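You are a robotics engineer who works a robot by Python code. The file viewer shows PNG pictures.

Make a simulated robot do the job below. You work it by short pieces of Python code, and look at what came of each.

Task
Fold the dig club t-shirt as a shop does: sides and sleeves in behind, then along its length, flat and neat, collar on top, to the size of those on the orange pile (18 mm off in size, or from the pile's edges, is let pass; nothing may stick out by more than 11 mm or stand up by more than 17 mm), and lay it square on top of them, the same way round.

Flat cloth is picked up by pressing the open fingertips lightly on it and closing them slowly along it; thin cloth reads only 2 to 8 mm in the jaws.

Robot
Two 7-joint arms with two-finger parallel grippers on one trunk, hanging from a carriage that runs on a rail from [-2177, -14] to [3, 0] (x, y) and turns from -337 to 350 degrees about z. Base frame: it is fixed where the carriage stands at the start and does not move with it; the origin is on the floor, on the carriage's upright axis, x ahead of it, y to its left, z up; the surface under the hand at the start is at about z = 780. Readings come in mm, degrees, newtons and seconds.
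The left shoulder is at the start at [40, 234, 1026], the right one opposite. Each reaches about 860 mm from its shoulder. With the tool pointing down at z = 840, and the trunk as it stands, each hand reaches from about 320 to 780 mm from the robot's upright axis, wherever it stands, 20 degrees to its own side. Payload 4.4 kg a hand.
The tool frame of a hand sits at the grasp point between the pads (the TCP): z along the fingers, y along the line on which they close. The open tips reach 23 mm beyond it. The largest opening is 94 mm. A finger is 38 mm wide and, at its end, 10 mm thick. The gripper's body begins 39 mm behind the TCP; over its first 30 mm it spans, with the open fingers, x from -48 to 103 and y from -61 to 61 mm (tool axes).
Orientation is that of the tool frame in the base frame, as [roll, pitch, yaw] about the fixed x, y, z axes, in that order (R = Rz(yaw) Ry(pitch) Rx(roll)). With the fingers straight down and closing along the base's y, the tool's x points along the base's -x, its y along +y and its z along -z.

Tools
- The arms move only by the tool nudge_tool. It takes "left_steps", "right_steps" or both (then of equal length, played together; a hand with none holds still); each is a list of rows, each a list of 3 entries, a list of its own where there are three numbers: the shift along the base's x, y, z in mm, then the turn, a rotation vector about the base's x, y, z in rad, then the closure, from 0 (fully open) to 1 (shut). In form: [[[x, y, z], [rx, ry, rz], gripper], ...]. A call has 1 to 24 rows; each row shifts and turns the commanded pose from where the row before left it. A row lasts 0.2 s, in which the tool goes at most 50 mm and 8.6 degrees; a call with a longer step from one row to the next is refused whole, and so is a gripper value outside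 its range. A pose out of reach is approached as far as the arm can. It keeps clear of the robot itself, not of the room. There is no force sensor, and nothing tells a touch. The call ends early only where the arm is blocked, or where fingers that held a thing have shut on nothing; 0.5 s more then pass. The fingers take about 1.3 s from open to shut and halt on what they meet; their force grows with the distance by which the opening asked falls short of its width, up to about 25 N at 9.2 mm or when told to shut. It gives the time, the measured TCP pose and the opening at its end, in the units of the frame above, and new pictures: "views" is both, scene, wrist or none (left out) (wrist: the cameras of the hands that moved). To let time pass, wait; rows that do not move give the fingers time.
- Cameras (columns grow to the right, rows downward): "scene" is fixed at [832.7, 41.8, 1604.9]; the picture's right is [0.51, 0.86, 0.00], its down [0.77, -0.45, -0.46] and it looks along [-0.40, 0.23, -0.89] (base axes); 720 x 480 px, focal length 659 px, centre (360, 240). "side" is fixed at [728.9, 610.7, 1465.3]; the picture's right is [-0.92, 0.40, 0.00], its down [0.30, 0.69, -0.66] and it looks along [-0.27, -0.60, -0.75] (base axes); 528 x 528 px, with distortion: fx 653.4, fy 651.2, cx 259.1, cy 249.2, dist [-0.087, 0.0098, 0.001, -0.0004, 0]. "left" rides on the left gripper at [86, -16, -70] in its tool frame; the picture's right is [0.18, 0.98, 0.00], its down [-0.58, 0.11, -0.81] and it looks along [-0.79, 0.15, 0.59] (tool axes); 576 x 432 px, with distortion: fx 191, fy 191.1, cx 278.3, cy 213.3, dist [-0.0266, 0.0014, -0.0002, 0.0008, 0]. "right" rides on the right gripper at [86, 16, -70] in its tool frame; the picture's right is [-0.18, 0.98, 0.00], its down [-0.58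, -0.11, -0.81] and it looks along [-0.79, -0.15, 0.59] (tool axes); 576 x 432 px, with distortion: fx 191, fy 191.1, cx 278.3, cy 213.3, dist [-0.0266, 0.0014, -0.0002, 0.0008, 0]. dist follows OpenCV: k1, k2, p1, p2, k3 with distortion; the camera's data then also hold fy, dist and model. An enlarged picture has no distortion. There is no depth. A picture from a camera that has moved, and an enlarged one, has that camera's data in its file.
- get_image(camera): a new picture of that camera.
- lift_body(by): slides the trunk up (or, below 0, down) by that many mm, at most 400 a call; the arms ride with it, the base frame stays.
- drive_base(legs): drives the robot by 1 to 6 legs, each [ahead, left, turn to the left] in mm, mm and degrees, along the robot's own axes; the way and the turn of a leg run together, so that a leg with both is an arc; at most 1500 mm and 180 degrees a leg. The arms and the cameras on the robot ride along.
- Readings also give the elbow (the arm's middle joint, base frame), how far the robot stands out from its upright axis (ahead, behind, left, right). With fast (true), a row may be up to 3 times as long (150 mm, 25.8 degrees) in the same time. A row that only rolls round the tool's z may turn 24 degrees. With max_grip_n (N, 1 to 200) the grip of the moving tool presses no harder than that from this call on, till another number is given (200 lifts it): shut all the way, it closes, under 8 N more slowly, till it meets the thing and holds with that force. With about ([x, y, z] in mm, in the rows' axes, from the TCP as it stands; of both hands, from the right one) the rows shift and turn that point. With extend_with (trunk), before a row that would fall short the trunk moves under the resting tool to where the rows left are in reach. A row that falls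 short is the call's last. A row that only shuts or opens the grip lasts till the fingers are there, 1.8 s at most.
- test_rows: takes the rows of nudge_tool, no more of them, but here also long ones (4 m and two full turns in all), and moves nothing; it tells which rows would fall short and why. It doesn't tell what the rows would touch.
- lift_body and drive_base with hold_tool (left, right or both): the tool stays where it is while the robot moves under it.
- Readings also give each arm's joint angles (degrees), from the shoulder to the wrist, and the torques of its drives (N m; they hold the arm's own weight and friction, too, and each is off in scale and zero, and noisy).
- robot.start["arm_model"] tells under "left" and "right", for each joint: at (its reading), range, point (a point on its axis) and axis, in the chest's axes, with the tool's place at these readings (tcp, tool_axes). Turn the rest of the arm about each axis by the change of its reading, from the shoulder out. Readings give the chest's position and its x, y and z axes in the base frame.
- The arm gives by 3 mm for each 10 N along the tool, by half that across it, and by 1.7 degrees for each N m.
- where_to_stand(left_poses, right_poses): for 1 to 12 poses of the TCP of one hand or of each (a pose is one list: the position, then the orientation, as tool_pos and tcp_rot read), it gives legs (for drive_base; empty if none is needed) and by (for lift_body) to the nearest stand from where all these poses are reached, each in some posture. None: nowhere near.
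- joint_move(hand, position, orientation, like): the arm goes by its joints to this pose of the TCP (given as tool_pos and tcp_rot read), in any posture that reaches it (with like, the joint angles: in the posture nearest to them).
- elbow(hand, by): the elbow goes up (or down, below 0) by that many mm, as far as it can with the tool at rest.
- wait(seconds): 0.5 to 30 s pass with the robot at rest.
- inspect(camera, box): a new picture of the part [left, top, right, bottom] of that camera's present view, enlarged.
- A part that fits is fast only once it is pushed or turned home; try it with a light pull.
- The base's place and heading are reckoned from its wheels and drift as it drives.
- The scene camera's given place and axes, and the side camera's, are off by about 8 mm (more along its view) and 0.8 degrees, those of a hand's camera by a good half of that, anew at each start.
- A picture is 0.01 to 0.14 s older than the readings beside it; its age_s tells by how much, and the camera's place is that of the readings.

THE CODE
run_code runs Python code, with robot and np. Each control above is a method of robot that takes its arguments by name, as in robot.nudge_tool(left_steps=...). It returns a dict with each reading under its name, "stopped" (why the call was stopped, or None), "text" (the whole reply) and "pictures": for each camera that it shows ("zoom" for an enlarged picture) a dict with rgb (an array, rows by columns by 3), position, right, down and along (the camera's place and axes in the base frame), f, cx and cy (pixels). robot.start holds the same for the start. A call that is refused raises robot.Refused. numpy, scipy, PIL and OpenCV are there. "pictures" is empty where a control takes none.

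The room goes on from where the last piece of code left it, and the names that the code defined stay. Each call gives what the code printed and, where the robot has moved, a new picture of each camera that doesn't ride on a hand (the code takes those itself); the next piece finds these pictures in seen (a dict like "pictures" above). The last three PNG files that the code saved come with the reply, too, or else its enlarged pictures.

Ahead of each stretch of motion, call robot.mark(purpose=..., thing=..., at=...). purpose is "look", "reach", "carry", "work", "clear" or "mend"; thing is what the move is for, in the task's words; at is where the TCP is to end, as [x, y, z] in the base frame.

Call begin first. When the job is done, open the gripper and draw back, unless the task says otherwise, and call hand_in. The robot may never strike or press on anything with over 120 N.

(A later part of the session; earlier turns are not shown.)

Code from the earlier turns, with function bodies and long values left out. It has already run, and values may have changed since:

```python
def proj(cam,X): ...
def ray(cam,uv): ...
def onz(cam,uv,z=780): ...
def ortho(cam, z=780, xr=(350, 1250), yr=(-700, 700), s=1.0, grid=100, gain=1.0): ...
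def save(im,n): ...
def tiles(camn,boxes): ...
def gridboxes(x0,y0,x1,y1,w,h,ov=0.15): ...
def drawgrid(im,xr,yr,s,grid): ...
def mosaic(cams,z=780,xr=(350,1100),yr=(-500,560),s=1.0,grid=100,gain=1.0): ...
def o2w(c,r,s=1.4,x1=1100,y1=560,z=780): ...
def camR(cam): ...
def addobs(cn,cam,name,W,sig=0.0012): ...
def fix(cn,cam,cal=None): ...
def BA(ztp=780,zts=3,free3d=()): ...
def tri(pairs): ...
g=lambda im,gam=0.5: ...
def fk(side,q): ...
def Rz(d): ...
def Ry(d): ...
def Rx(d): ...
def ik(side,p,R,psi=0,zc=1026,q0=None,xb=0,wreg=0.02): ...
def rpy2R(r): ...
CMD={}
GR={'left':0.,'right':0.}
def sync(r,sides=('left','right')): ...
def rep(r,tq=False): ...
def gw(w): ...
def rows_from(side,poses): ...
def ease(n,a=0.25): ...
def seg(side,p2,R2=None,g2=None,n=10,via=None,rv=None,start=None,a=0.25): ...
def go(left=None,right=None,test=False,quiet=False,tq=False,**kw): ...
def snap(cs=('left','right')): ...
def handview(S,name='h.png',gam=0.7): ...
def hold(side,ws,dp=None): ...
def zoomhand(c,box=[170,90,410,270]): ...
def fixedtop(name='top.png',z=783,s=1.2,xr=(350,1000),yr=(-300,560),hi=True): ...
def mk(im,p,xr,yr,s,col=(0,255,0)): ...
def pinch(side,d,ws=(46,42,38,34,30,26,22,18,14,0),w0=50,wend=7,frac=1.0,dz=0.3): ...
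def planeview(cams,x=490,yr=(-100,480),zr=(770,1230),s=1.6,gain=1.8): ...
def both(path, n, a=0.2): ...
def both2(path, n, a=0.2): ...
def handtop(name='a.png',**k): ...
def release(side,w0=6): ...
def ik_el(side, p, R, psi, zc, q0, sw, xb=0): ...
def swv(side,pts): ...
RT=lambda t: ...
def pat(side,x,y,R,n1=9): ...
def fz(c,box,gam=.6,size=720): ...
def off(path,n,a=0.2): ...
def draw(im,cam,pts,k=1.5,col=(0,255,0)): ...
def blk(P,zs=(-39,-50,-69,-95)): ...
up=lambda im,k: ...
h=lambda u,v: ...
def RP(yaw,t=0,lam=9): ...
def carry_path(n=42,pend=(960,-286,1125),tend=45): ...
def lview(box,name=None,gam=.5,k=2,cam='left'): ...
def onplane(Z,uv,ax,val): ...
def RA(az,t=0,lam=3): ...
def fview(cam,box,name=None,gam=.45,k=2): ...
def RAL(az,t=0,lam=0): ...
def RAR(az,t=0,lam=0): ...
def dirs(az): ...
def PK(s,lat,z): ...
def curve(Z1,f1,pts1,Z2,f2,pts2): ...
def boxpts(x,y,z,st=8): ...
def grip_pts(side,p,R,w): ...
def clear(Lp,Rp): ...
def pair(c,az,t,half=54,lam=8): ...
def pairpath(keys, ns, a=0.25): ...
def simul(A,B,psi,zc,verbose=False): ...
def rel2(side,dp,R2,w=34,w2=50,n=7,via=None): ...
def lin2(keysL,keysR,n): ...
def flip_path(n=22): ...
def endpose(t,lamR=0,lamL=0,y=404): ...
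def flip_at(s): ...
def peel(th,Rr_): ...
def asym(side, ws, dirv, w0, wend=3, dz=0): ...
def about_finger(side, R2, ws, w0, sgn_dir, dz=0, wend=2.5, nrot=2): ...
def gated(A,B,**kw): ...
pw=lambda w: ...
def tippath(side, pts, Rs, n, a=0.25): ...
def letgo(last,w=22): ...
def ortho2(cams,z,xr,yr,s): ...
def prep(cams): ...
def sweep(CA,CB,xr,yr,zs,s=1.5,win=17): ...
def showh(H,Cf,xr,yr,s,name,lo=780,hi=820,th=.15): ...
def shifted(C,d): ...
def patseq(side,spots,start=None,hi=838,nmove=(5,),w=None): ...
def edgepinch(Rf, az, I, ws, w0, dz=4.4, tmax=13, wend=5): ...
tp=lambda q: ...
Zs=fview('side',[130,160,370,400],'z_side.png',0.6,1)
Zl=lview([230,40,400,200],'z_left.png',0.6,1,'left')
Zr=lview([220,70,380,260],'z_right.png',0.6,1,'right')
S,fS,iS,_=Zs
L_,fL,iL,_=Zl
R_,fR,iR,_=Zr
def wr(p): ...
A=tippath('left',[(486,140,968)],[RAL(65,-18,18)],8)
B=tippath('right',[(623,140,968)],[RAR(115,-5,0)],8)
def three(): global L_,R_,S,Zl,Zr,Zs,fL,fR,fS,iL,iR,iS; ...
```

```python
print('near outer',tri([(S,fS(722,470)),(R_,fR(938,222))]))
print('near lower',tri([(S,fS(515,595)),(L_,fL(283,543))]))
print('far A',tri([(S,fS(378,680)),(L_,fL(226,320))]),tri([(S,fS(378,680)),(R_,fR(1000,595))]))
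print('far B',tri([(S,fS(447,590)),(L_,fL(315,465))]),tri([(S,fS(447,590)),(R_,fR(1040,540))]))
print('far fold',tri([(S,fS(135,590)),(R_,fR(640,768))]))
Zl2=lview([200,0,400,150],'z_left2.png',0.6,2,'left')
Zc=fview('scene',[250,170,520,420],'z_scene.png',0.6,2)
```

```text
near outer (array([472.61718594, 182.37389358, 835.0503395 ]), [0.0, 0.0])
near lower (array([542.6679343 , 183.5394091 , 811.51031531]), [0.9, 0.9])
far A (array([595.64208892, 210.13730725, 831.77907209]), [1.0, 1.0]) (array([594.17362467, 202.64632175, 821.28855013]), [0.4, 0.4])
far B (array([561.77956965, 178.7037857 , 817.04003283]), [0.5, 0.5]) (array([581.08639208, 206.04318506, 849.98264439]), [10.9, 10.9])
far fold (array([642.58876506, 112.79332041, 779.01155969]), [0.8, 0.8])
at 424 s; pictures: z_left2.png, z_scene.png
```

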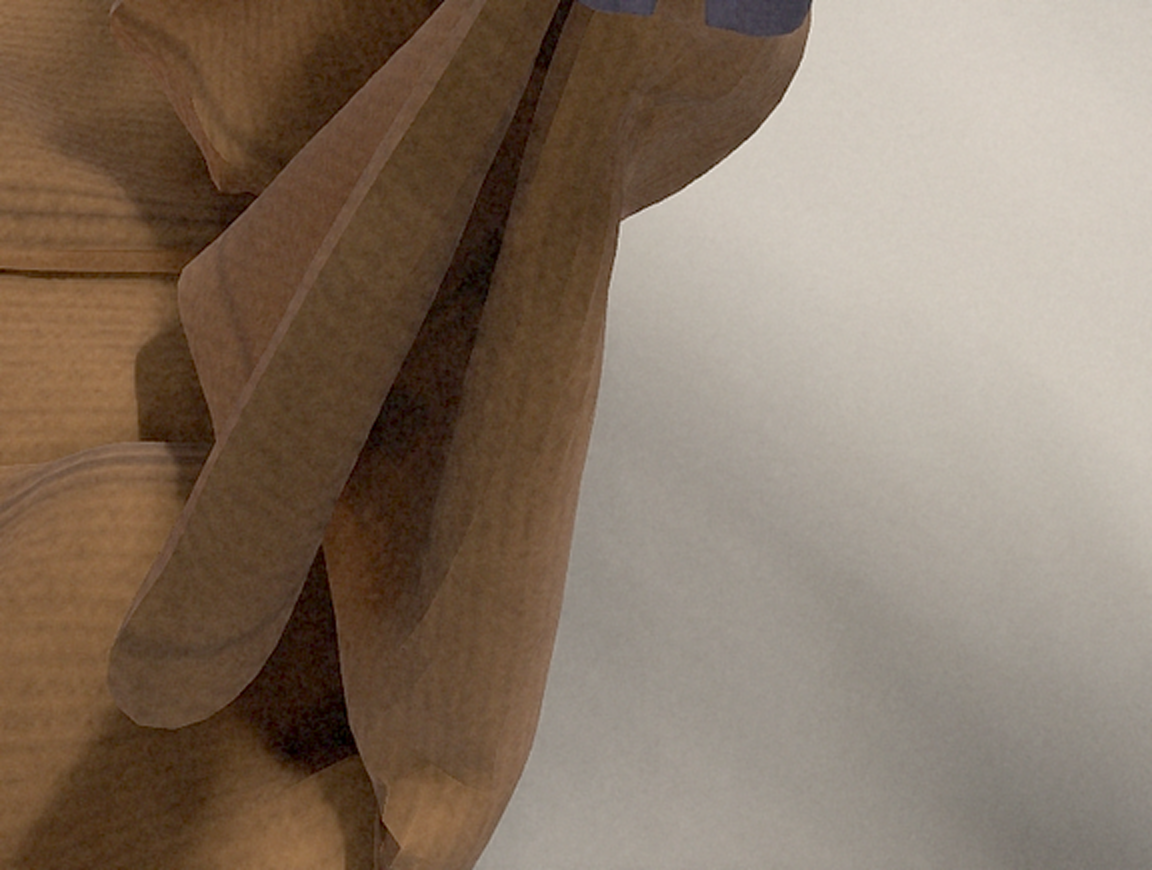

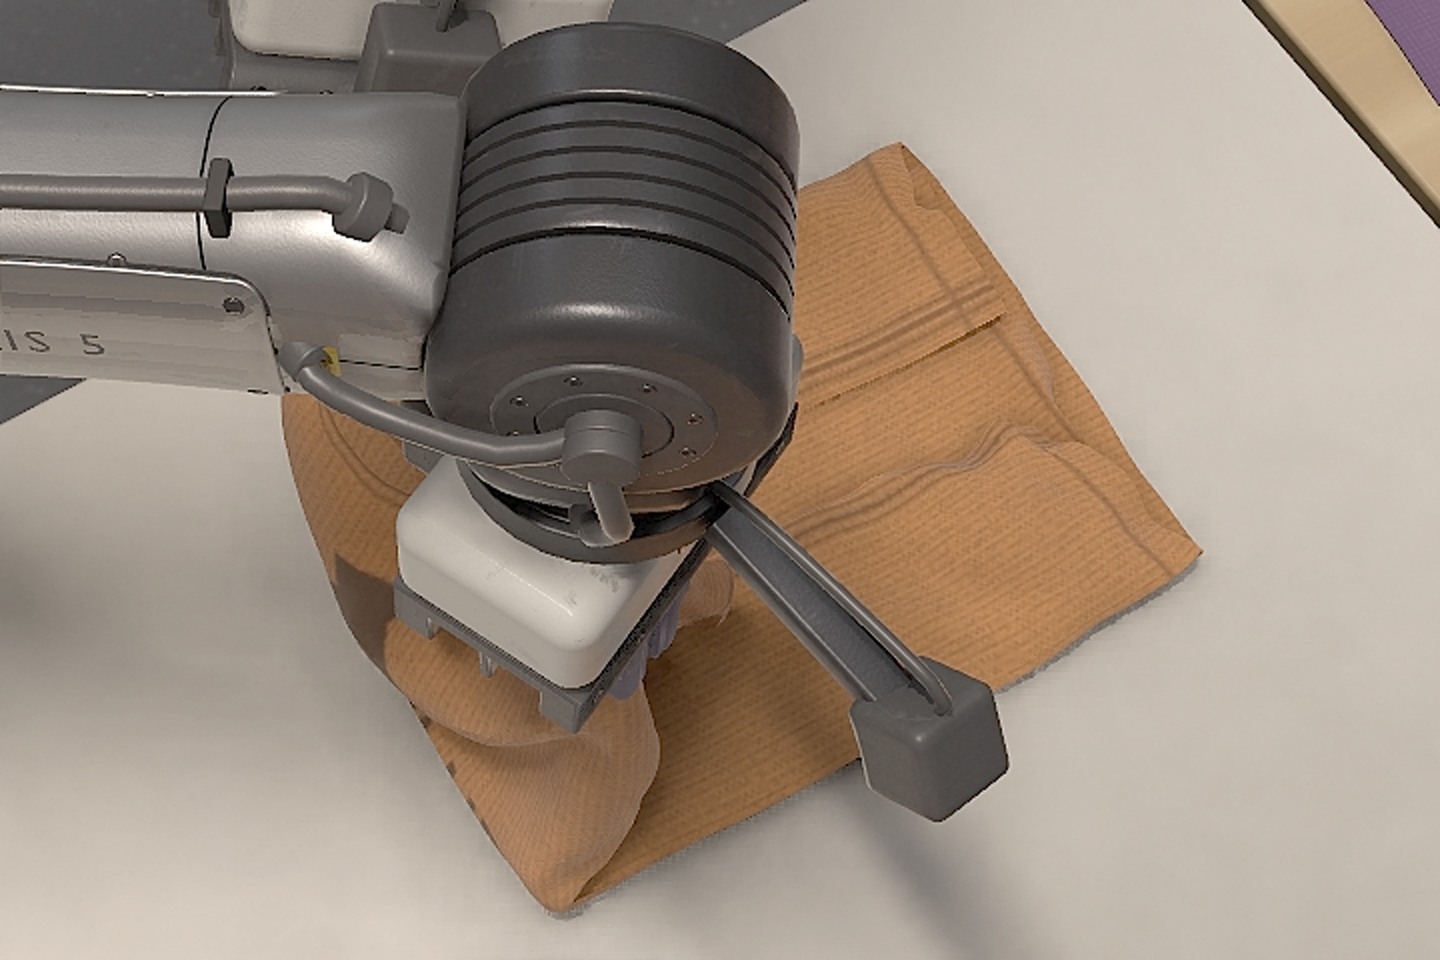

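```python
am=robot.start['arm_model']
for s in ('left','right'):
    try: print(s,[j['range'] for j in am[s]['joints']])
    except Exception as e: print(type(am[s]),list(am[s].keys()) if isinstance(am[s],dict) else am[s])
def P_(tip,R): return (np.array(tip,float)-R[:,2]*23,R,1.0)
pathL=[P_((486,140,968),RAL(65,-18,18)),P_((486,180,1000),RAL(65,-18,18)),P_((503,170,922),RAL(65,-30,18)),P_((500,210,922),RAL(70,-30,14)),P_((490,275,905),RAL(80,-32,8)),P_((475,326,856),RAL(88,-35,3)),P_((468,345,800),RAL(90,-35,0))]
pathR=[P_((623,140,968),RAR(115,-5,0)),P_((623,180,1000),RAR(115,-8,0)),P_((640,170,922),RAR(112,-18,0)),P_((643,210,922),RAR(105,-20,0)),P_((645,275,905),RAR(90,-22,3)),P_((645,326,856),RAR(78,-22,5)),P_((645,345,800),RAR(70,-22,5))]
for psi in (30,40,46,52):
    print('psi',psi); o=simul(pathL,pathR,psi,1050,True)
print([clear(a,b)[0] for a,b in zip(pathL,pathR)])
```

```text
<class 'dict'> ['at', 'range', 'point', 'axis', 'slides', 'tcp', 'tool_axes']
<class 'dict'> ['at', 'range', 'point', 'axis', 'slides', 'tcp', 'tool_axes']
psi 30
0 [482. 149. 989.] [ 93   9 -80  88 100 -77  27] 0.0 [ 226.  436. 1072.] | [622. 142. 991.] [ 112   28 -110   78  107  -89 -129] 0.0 [ 508. -154. 1167.]
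1 [ 482.  189. 1021.] [ 95  13 -77  87 104 -81  23] 0.0 [ 212.  454. 1086.] | [ 622.  183. 1023.] [ 113   20 -109   68  108  -94 -131] 0.0 [ 495. -102. 1180.]
2 [501. 183. 941.] [ 84  11 -77  81 106 -76  17] 0.0 [ 217.  448. 1018.] | [637. 177. 944.] [ 107   17 -115   66  103  -93 -128] 0.0 [ 499.  -78. 1147.]
3 [499. 222. 941.] [ 85  14 -77  80 108 -79  18] 0.0 [ 205.  463. 1023.] | [641. 218. 944.] [ 104    8 -116   51  104  -98 -127] 0.0 [ 481.  -20. 1130.]
4 [489. 287. 924.] [ 83  20 -77  78 110 -81  19] 0.0 [ 179.  491. 1016.] | [644. 284. 926.] [  95  -13 -116   10  101 -103 -130] 9.5 [ 406.   94. 1065.]
5 [474. 339. 875.] [ 79  25 -78  76 111 -81  17] 0.0 [152. 510. 989.] | [645. 335. 877.] [  91  -15 -115   10  100  -95 -116] 42.4 [ 394.  104. 1041.]
6 [468. 358. 819.] [ 75  25 -80  72 110 -81  12] 0.0 [146. 508. 964.] | [646. 354. 821.] [  86  -16 -114   10  100  -89 -106] 59.9 [ 392.  104. 1014.]
psi 40
0 [482. 149. 989.] [ 93  -3 -79  78 102 -78  20] 0.0 [ 198.  403. 1074.] | [622. 142. 991.] [ 115   44 -112   89  105  -90 -123] 0.0 [ 539. -163. 1164.]
1 [ 482.  189. 1021.] [ 95   0 -77  76 105 -82  16] 0.0 [ 187.  419. 1089.] | [ 622.  183. 1023.] [ 116   36 -112   81  107  -95 -124] 0.0 [ 531. -114. 1182.]
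2 [501. 183. 941.] [ 85  -3 -77  69 107 -79  10] 0.0 [ 195.  408. 1022.] | [637. 177. 944.] [ 111   33 -118   79  101  -94 -121] 0.0 [ 537.  -89. 1154.]
3 [499. 222. 941.] [ 85   0 -77  67 108 -82  10] 0.0 [ 186.  422. 1027.] | [641. 218. 944.] [ 108   25 -117   68  104  -97 -118] 0.0 [ 525.  -36. 1145.]
4 [489. 287. 924.] [ 84   5 -78  65 110 -85  11] 0.0 [ 165.  448. 1020.] | [644. 284. 926.] [ 101   10 -117   43  105 -101 -113] 0.0 [ 489.   54. 1110.]
5 [474. 339. 875.] [ 80   9 -79  62 111 -85  10] 0.0 [144. 466. 992.] | [645. 335. 877.] [  90   -6 -117   10  103 -101 -115] 12.2 [ 423.  134. 1039.]
6 [468. 358. 819.] [ 76   9 -81  57 110 -85   5] 0.0 [142. 462. 967.] | [646. 354. 821.] [  86   -6 -115   10  102  -95 -106] 30.0 [ 420.  134. 1012.]
psi 46
0 [482. 149. 989.] [ 93 -11 -79  72 103 -79  15] 0.0 [ 183.  381. 1075.] | [622. 142. 991.] [ 118   53 -114   95  104  -92 -120] 0.0 [ 555. -167. 1156.]
1 [ 482.  189. 1021.] [ 95  -8 -77  69 105 -83  11] 0.0 [ 173.  395. 1090.] | [ 622.  183. 1023.] [ 119   45 -113   87  106  -96 -121] 0.0 [ 550. -118. 1177.]
2 [501. 183. 941.] [ 85 -11 -77  61 108 -81   5] 0.0 [ 183.  380. 1026.] | [637. 177. 944.] [ 113   42 -119   86  100  -95 -117] 0.0 [ 556.  -94. 1151.]
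3 [499. 222. 941.] [ 86  -9 -77  59 109 -84   5] 0.0 [ 176.  393. 1031.] | [641. 218. 944.] [ 110   34 -118   75  102  -97 -114] 0.0 [ 547.  -42. 1148.]
4 [489. 287. 924.] [ 85  -4 -78  56 110 -87   6] 0.0 [ 159.  416. 1024.] | [644. 284. 926.] [ 104   21 -118   55  105 -100 -106] 0.0 [ 521.   41. 1123.]
5 [474. 339. 875.] [ 81  -1 -79  52 111 -88   5] 0.0 [142. 433. 997.] | [645. 335. 877.] [  94    8 -118   28  106 -101 -106] 0.0 [ 473.  120. 1063.]
6 [468. 358. 819.] [ 77  -2 -81  46 109 -88  -1] 0.0 [143. 426. 972.] | [646. 354. 821.] [  86    0 -117   10  105  -99 -106] 11.9 [ 435.  153. 1009.]
psi 52
0 [482. 149. 989.] [ 93 -19 -79  65 103 -80  10] 0.0 [ 169.  356. 1076.] | [622. 142. 991.] [ 121   62 -114  100  102  -95 -118] 0.0 [ 570. -169. 1140.]
1 [ 482.  189. 1021.] [ 96 -16 -76  62 106 -84   6] 0.0 [ 160.  368. 1092.] | [ 622.  183. 1023.] [ 121   54 -113   93  104  -99 -118] 0.0 [ 567. -120. 1165.]
2 [501. 183. 941.] [ 86 -20 -77  52 108 -83  -1] 0.0 [ 173.  349. 1031.] | [637. 177. 944.] [ 115   52 -119   92   97  -97 -115] 0.0 [ 573.  -98. 1143.]
3 [499. 222. 941.] [ 87 -18 -77  49 109 -86  -1] 0.0 [ 168.  359. 1037.] | [641. 218. 944.] [ 112   44 -119   82  101  -99 -110] 0.0 [ 567.  -47. 1144.]
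4 [489. 287. 924.] [ 86 -15 -78  44 110 -90   0] 0.0 [ 156.  378. 1031.] | [644. 284. 926.] [ 106   32 -118   65  104 -100 -101] 0.0 [ 546.   34. 1128.]
5 [474. 339. 875.] [ 82 -12 -79  39 110 -91  -2] 0.0 [ 145.  391. 1005.] | [645. 335. 877.] [  98   21 -118   46  106  -99  -97] 0.0 [ 517.  101. 1084.]
6 [468. 358. 819.] [ 78 -14 -81  30 109 -91  -9] 0.0 [152. 375. 983.] | [646. 354. 821.] [  89   14 -117   28  107  -98  -97] 0.0 [ 486.  141. 1032.]
[46.9, 44.4, 21.5, 22.0, 40.3, 58.1, 68.1]
at 424 s; pictures: none, as the robot has not moved
```

```python
robot.mark(purpose='work',thing='dig club t-shirt (fold along its length)',at=[645,354,821])
r=robot.drive_base(legs=[[0,0,45]],hold_tool='both'); print(r['stopped'],r['text'][:300])
old={s:CMD[s] for s in CMD}
sync(r); rep(r)
for s in CMD: print(s,(CMD[s][0]-old[s][0]).round(1))
three()
```

```text
None t: 430.7
left_tool_pos: [482.2, 147.3, 988.1]
left_tcp_rot: [-161.3, 17.0, 160.6]
left_gripper_width: 3.8
left_joint angles: [93.0, -17.6, -79.0, 66.2, 103.2, -79.9, 10.6]
left_joint torques: [22.0, 0.57, 8.32, 0.34, 0.2, 0.25, 0.03]
left_elbow: [171.0, 359.0, 1077.1]
right_tool_pos: [622.7, 139.3, 
t 430.7 stopped None base [0.1, 4.1, 51.2] chest [-0.0, -0.1, 1052.8] out [600.0, 90.0, 310.0, 630.0]
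  left [482.2 147.3 988.1] err [0. 0. 0.] rerr [0. 0. 0.] w 3.8 q [93, -18, -79, 66, 103, -80, 11] elb [171.0, 359.0, 1077.1]
  right [622.7 139.3 990.7] err [0. 0. 0.] rerr [0. 0. 0.] w 4.0 q [121, 61, -115, 100, 102, -94, -118] elb [568.0, -170.0, 1146.0]
left [-0.2 -1.8 -0.7]
right [ 0.5 -2.5 -0.2]
at 431 s; pictures: scene, side, z_side.png, z_left.png, z_right.png
```

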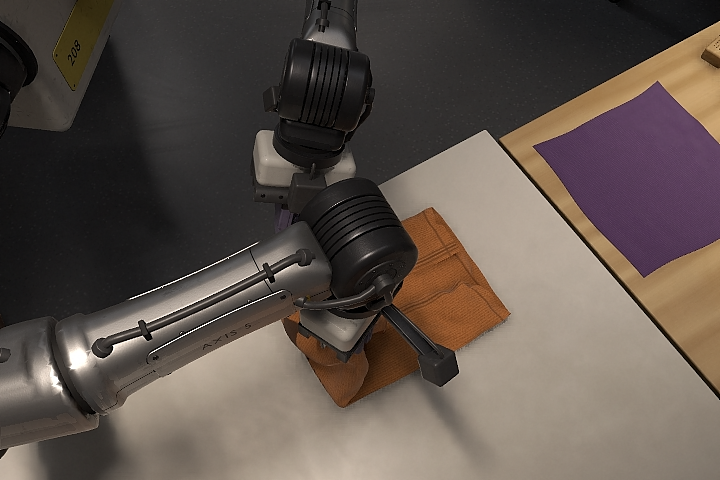

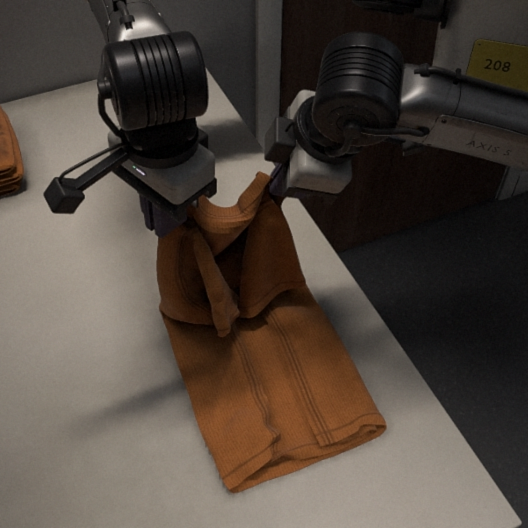

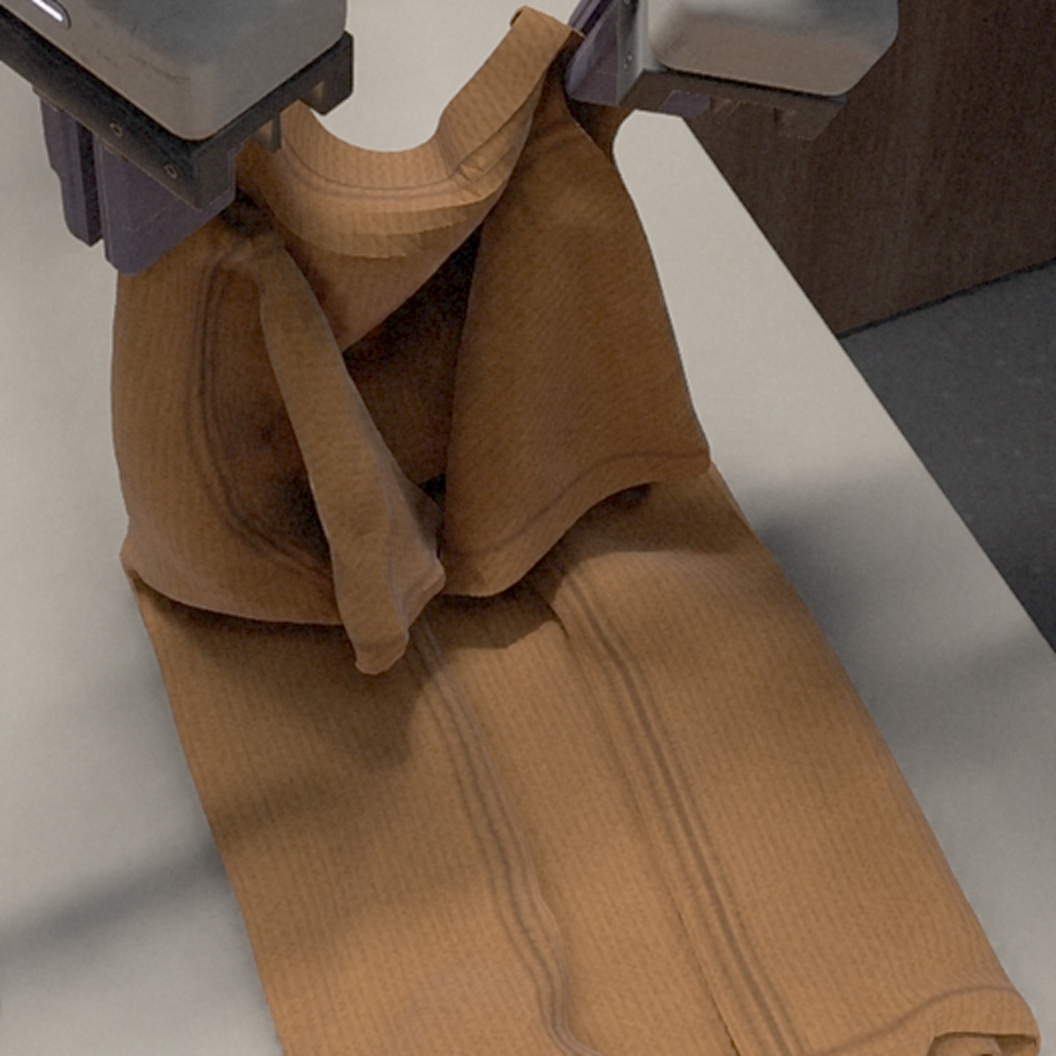

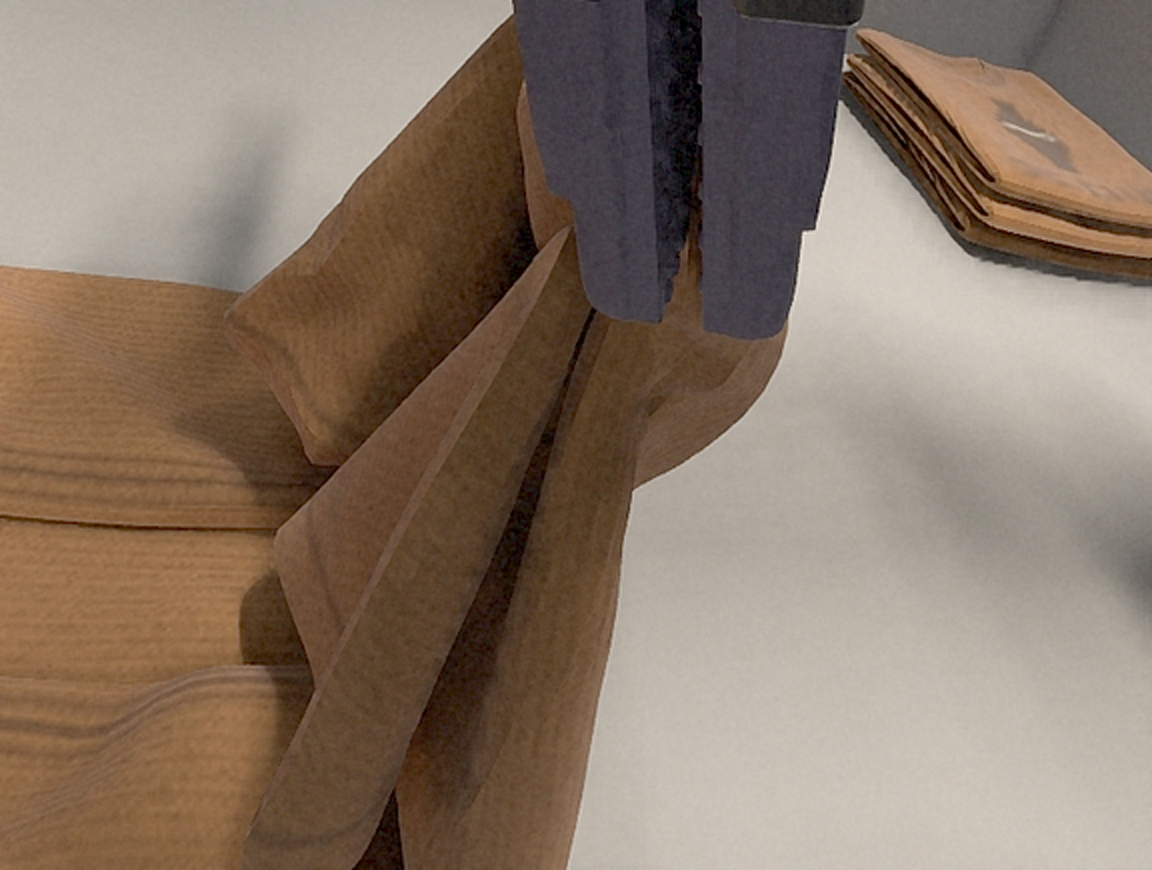

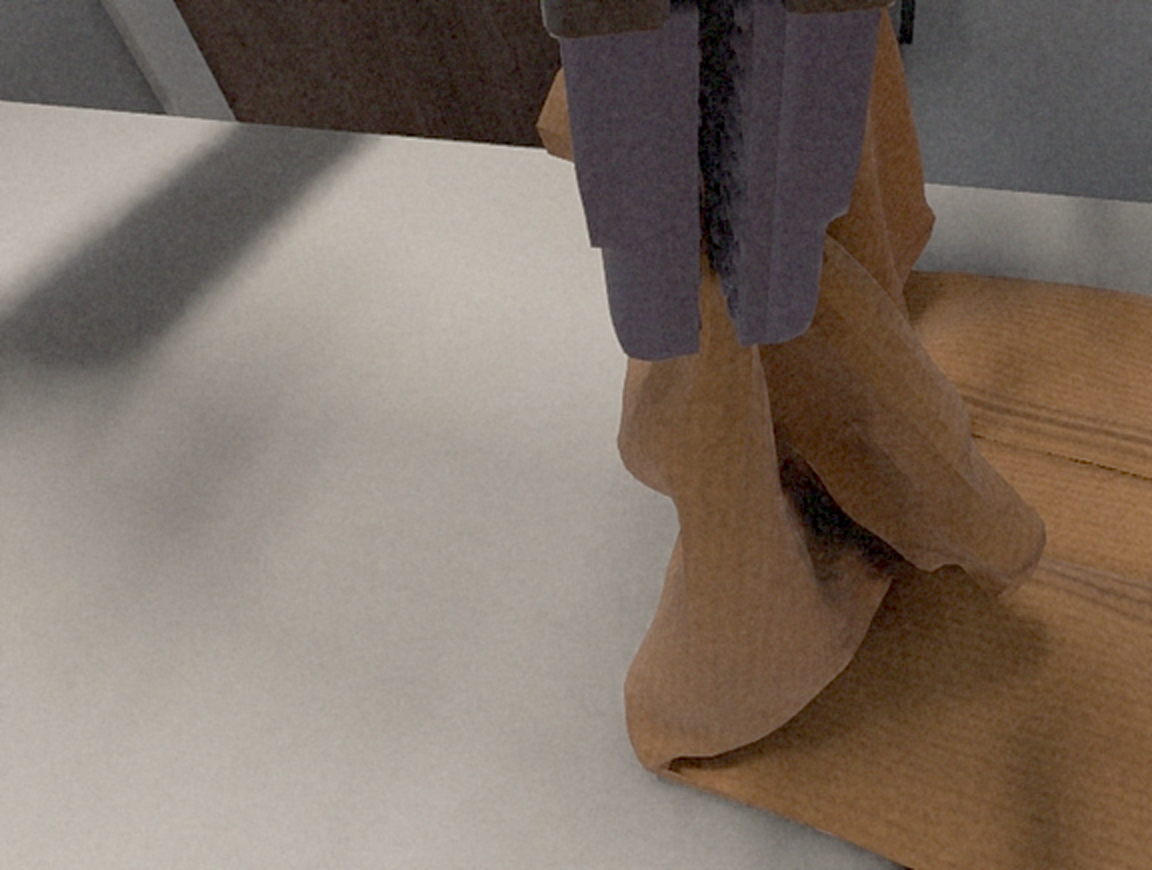

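```python
robot.mark(purpose='work',thing='dig club t-shirt (fold along its length)',at=[623,175,1022])
A=tippath('left',[(487,172,1000)],[RAL(65,-22,18)],6)
B=tippath('right',[(623,172,1000)],[RAR(115,-14,0)],6)
print(clear(A[-1],B[-1]))
r=gated(A,B)
def three(bs=[130,170,410,450],bl=[190,0,420,200],br=[190,30,420,230]):
    global Zs,Zl,Zr,S,fS,iS,L_,fL,iL,R_,fR,iR
    Zs=fview('side',bs,'z_side.png',0.6,2)
    Zl=lview(bl,'z_left.png',0.6,2,'left')
    Zr=lview(br,'z_right.png',0.6,2,'right')
    S,fS,iS,_=Zs; L_,fL,iL,_=Zl; R_,fR,iR,_=Zr
three()
```

```text
(29.2, 997.1, 990.1)
max step [(np.float64(9.6), np.float64(0.8)), (np.float64(9.9), np.float64(1.8))]
every row is in reach
t 432.5 stopped None base [0.1, 4.1, 51.2] chest [0.1, 0.0, 1052.8] out [640.0, 90.0, 300.0, 590.0]
  left [ 484.3  182.8 1020. ] err [ 0.3  0.4 -0.3] rerr [-0.2  0.1  0.2] w 3.8 q [94, -16, -75, 61, 107, -85, 6] elb [166.0, 367.0, 1085.0]
  right [ 621.2  177.4 1022.5] err [0.6 0.4 0.2] rerr [-0.   0.1  0. ] w 4.0 q [121, 51, -115, 92, 102, -102, -118] elb [563.0, -111.0, 1174.0]
at 434 s; pictures: scene, side, z_side.png, z_left.png, z_right.png
```

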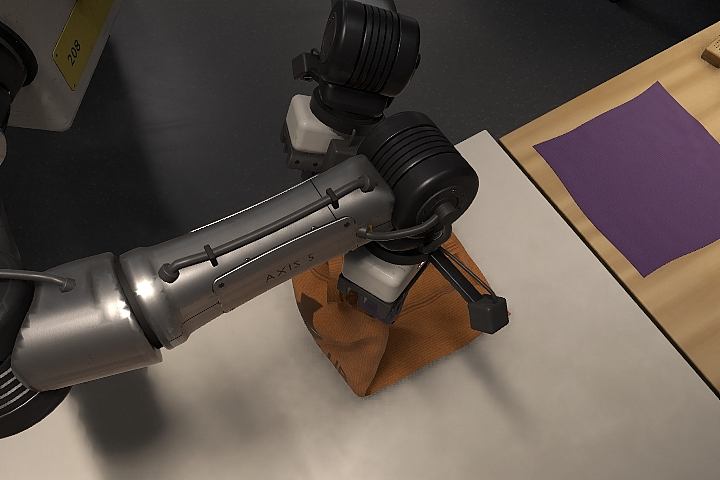

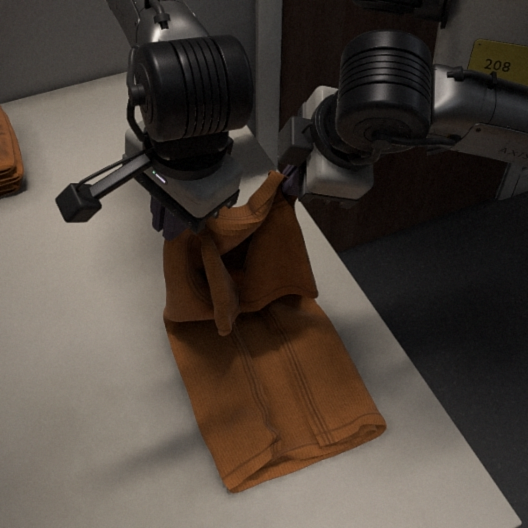

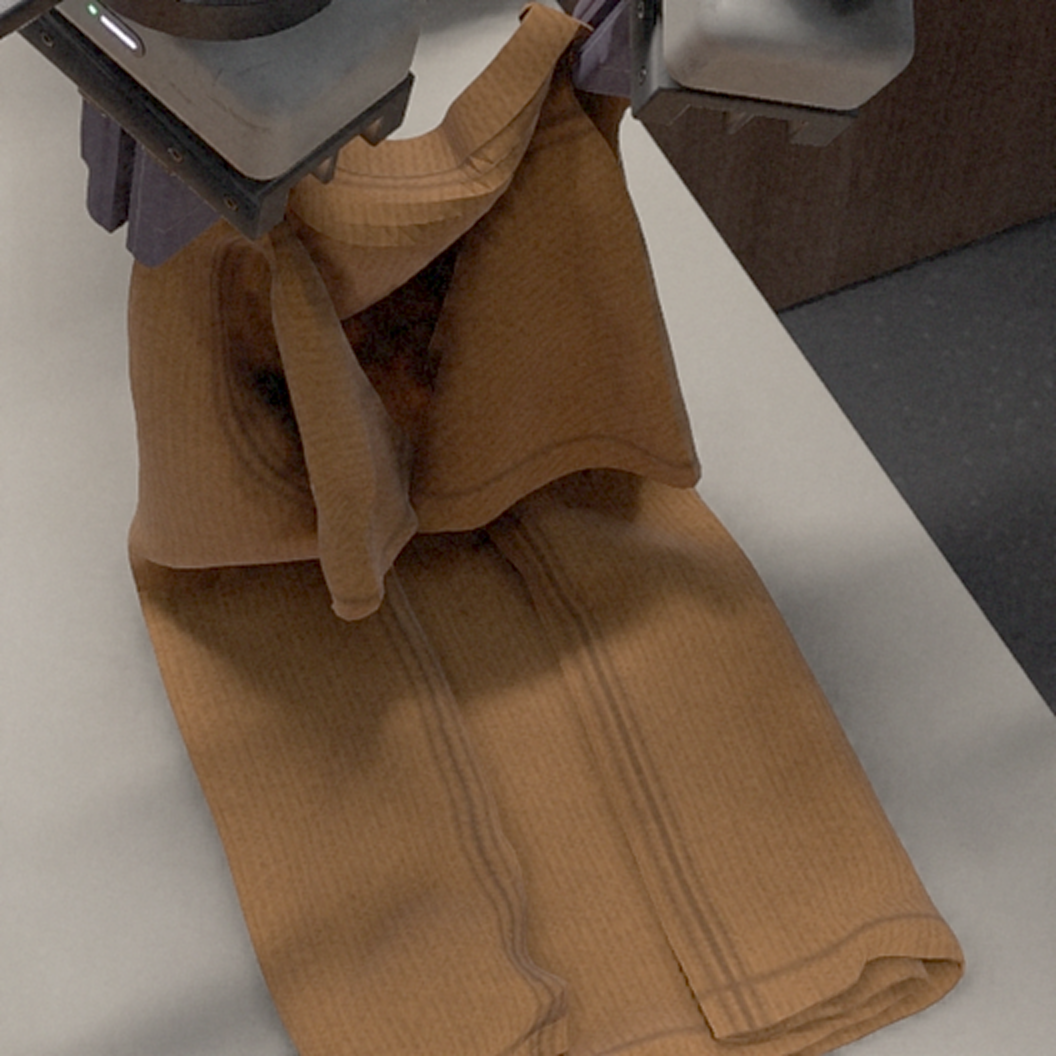

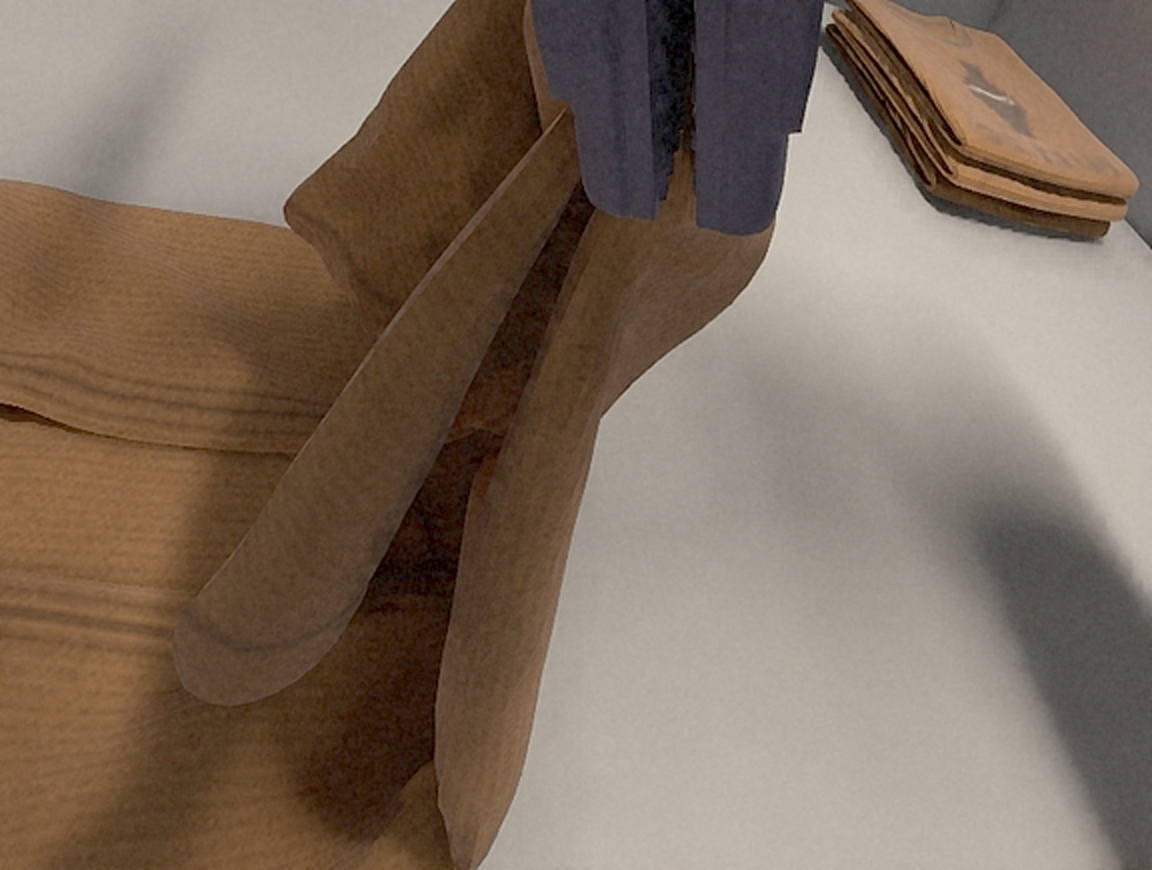

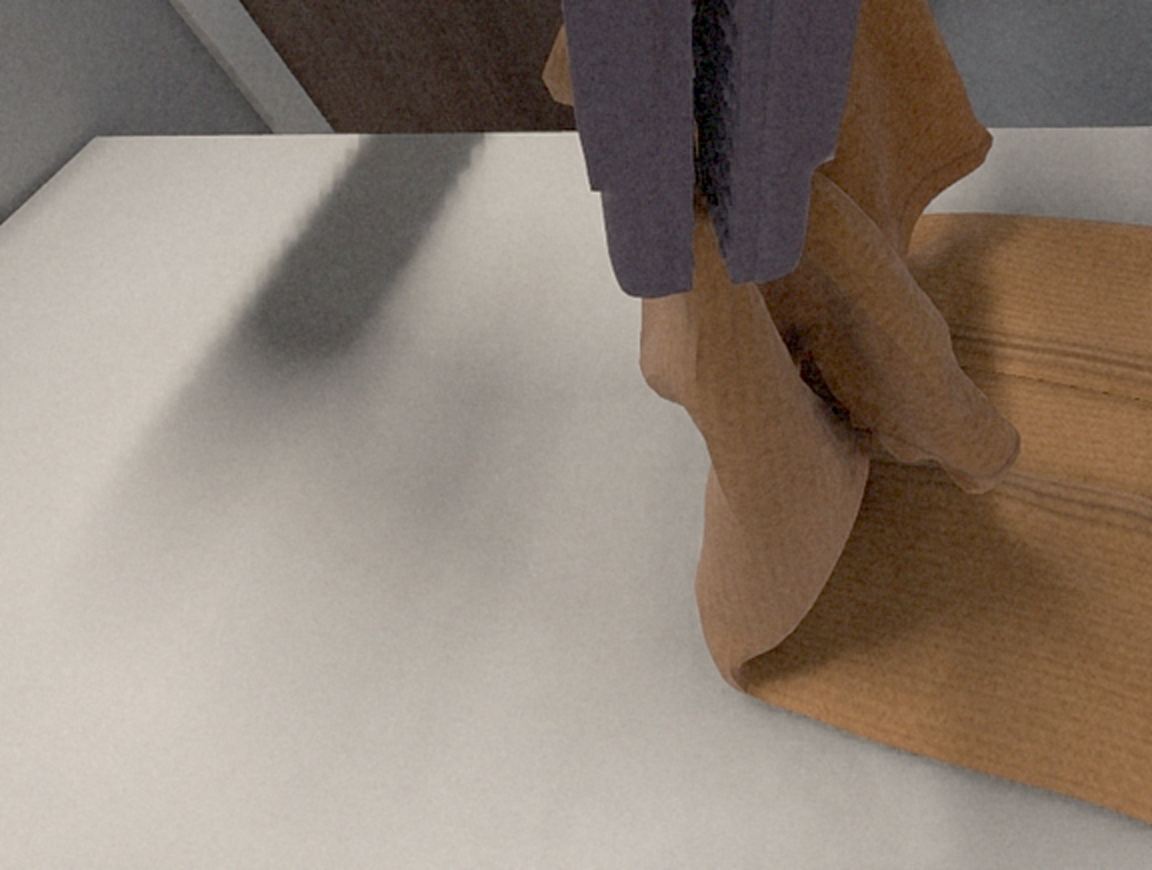

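```python
print('near outer',tri([(S,fS(697,478)),(R_,fR(990,140))]))
print('far A',tri([(S,fS(352,615)),(R_,fR(980,490))]),tri([(S,fS(352,610)),(L_,fL(285,210))]))
print('far fold',tri([(S,fS(132,560)),(R_,fR(735,680))]))
print('near fold',onz(L_,fL(465,868),790))
Zc=fview('scene',[250,170,520,420],'z_scene.png',0.6,2)
Zl2=lview([120,0,400,210],'z_left2.png',0.6,2,'left')
```

```text
near outer (array([483.72105754, 220.39088061, 866.87034371]), [1.7, 1.7])
far A (array([597.26449845, 213.10984869, 845.73082449]), [0.7, 0.7]) (array([597.40944708, 221.33789991, 856.93398979]), [2.9, 2.9])
far fold (array([648.01152441, 144.91949493, 815.18691326]), [0.3, 0.3])
near fold [[466.73067125 140.807553   790.        ]]
at 434 s; pictures: z_scene.png, z_left2.png
```

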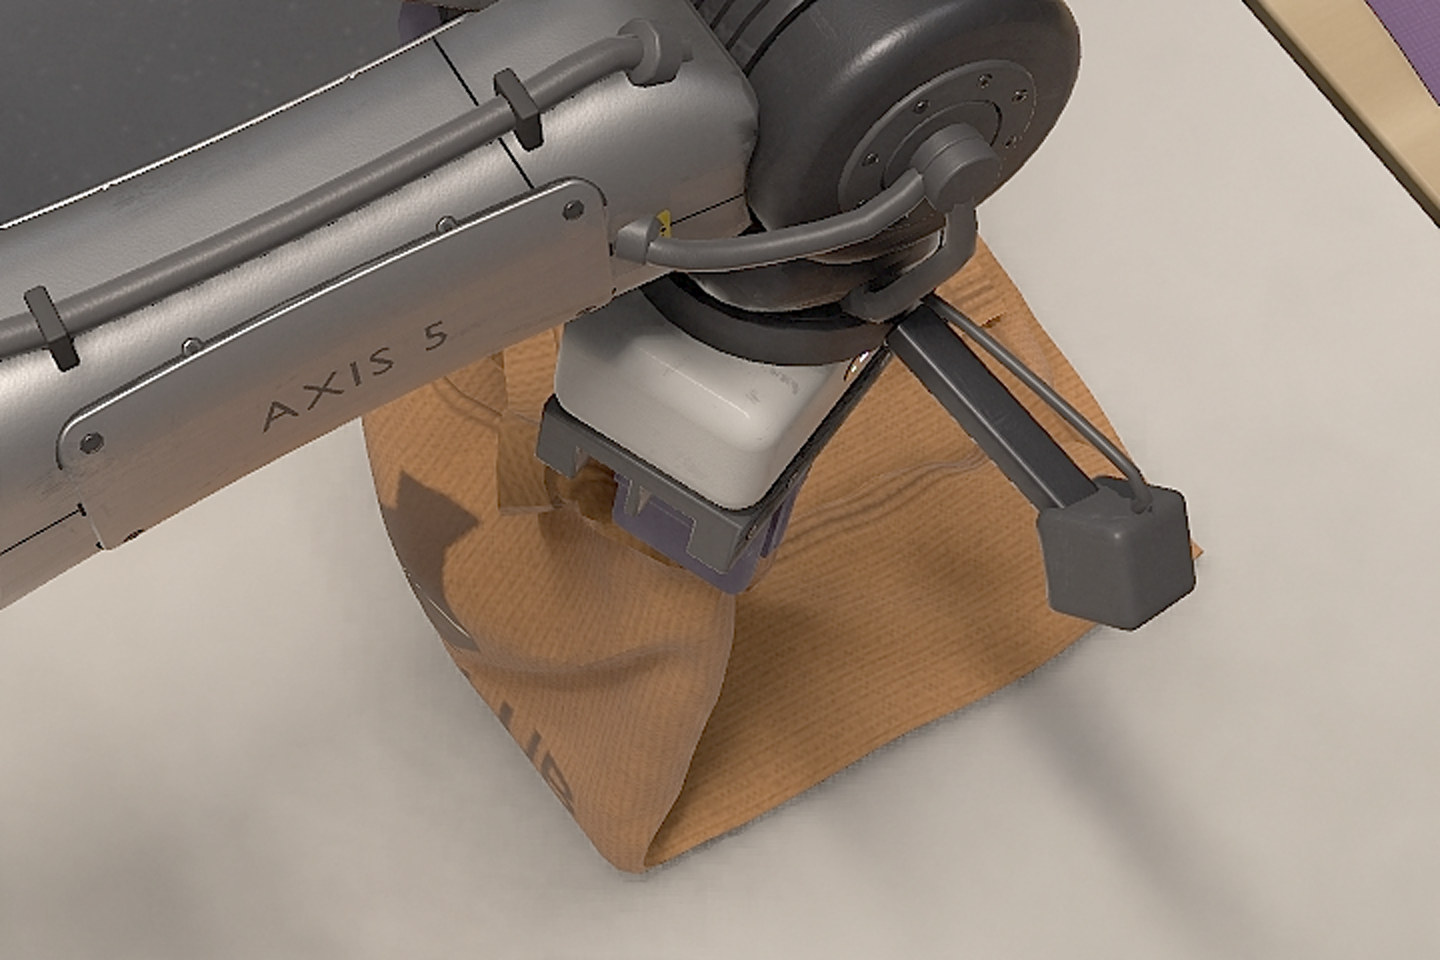

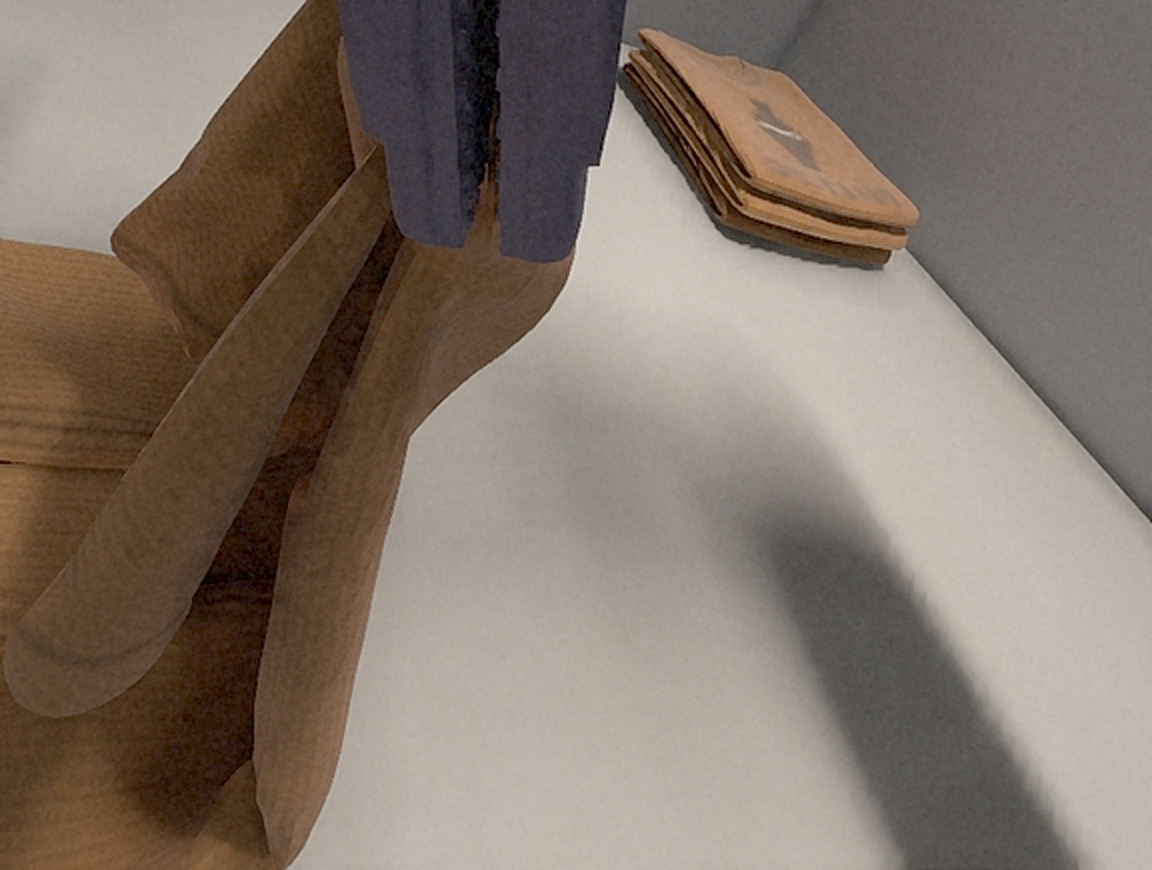

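```python
robot.mark(purpose='work',thing='dig club t-shirt (fold along its length)',at=[626,190,955])
A=tippath('left',[(492,182,935)],[RAL(65,-30,18)],8)
B=tippath('right',[(630,182,935)],[RAR(112,-20,0)],8)
print(clear(A[-1],B[-1]))
r=gated(A,B)
three(bl=[170,0,440,220],br=[170,20,440,240])
```

```text
(18.0, 930.9, 923.9)
max step [(np.float64(10.3), np.float64(1.2)), (np.float64(10.2), np.float64(1.0))]
every row is in reach
t 435.8 stopped None base [0.1, 4.1, 51.2] chest [-0.0, 0.0, 1052.5] out [650.0, 90.0, 300.0, 580.0]
  left [490.5 194.9 954. ] err [ 0.3 -0.   0.1] rerr [ 0.2 -0.  -0.1] w 3.8 q [86, -16, -76, 57, 109, -83, 1] elb [166.0, 369.0, 1037.0]
  right [627.1 190.1 956.8] err [0.  0.8 0.2] rerr [ 0.4 -0.1  0.1] w 4.0 q [115, 48, -119, 91, 99, -98, -114] elb [568.0, -81.0, 1155.0]
at 436 s; pictures: scene, side, z_side.png, z_left.png, z_right.png
```

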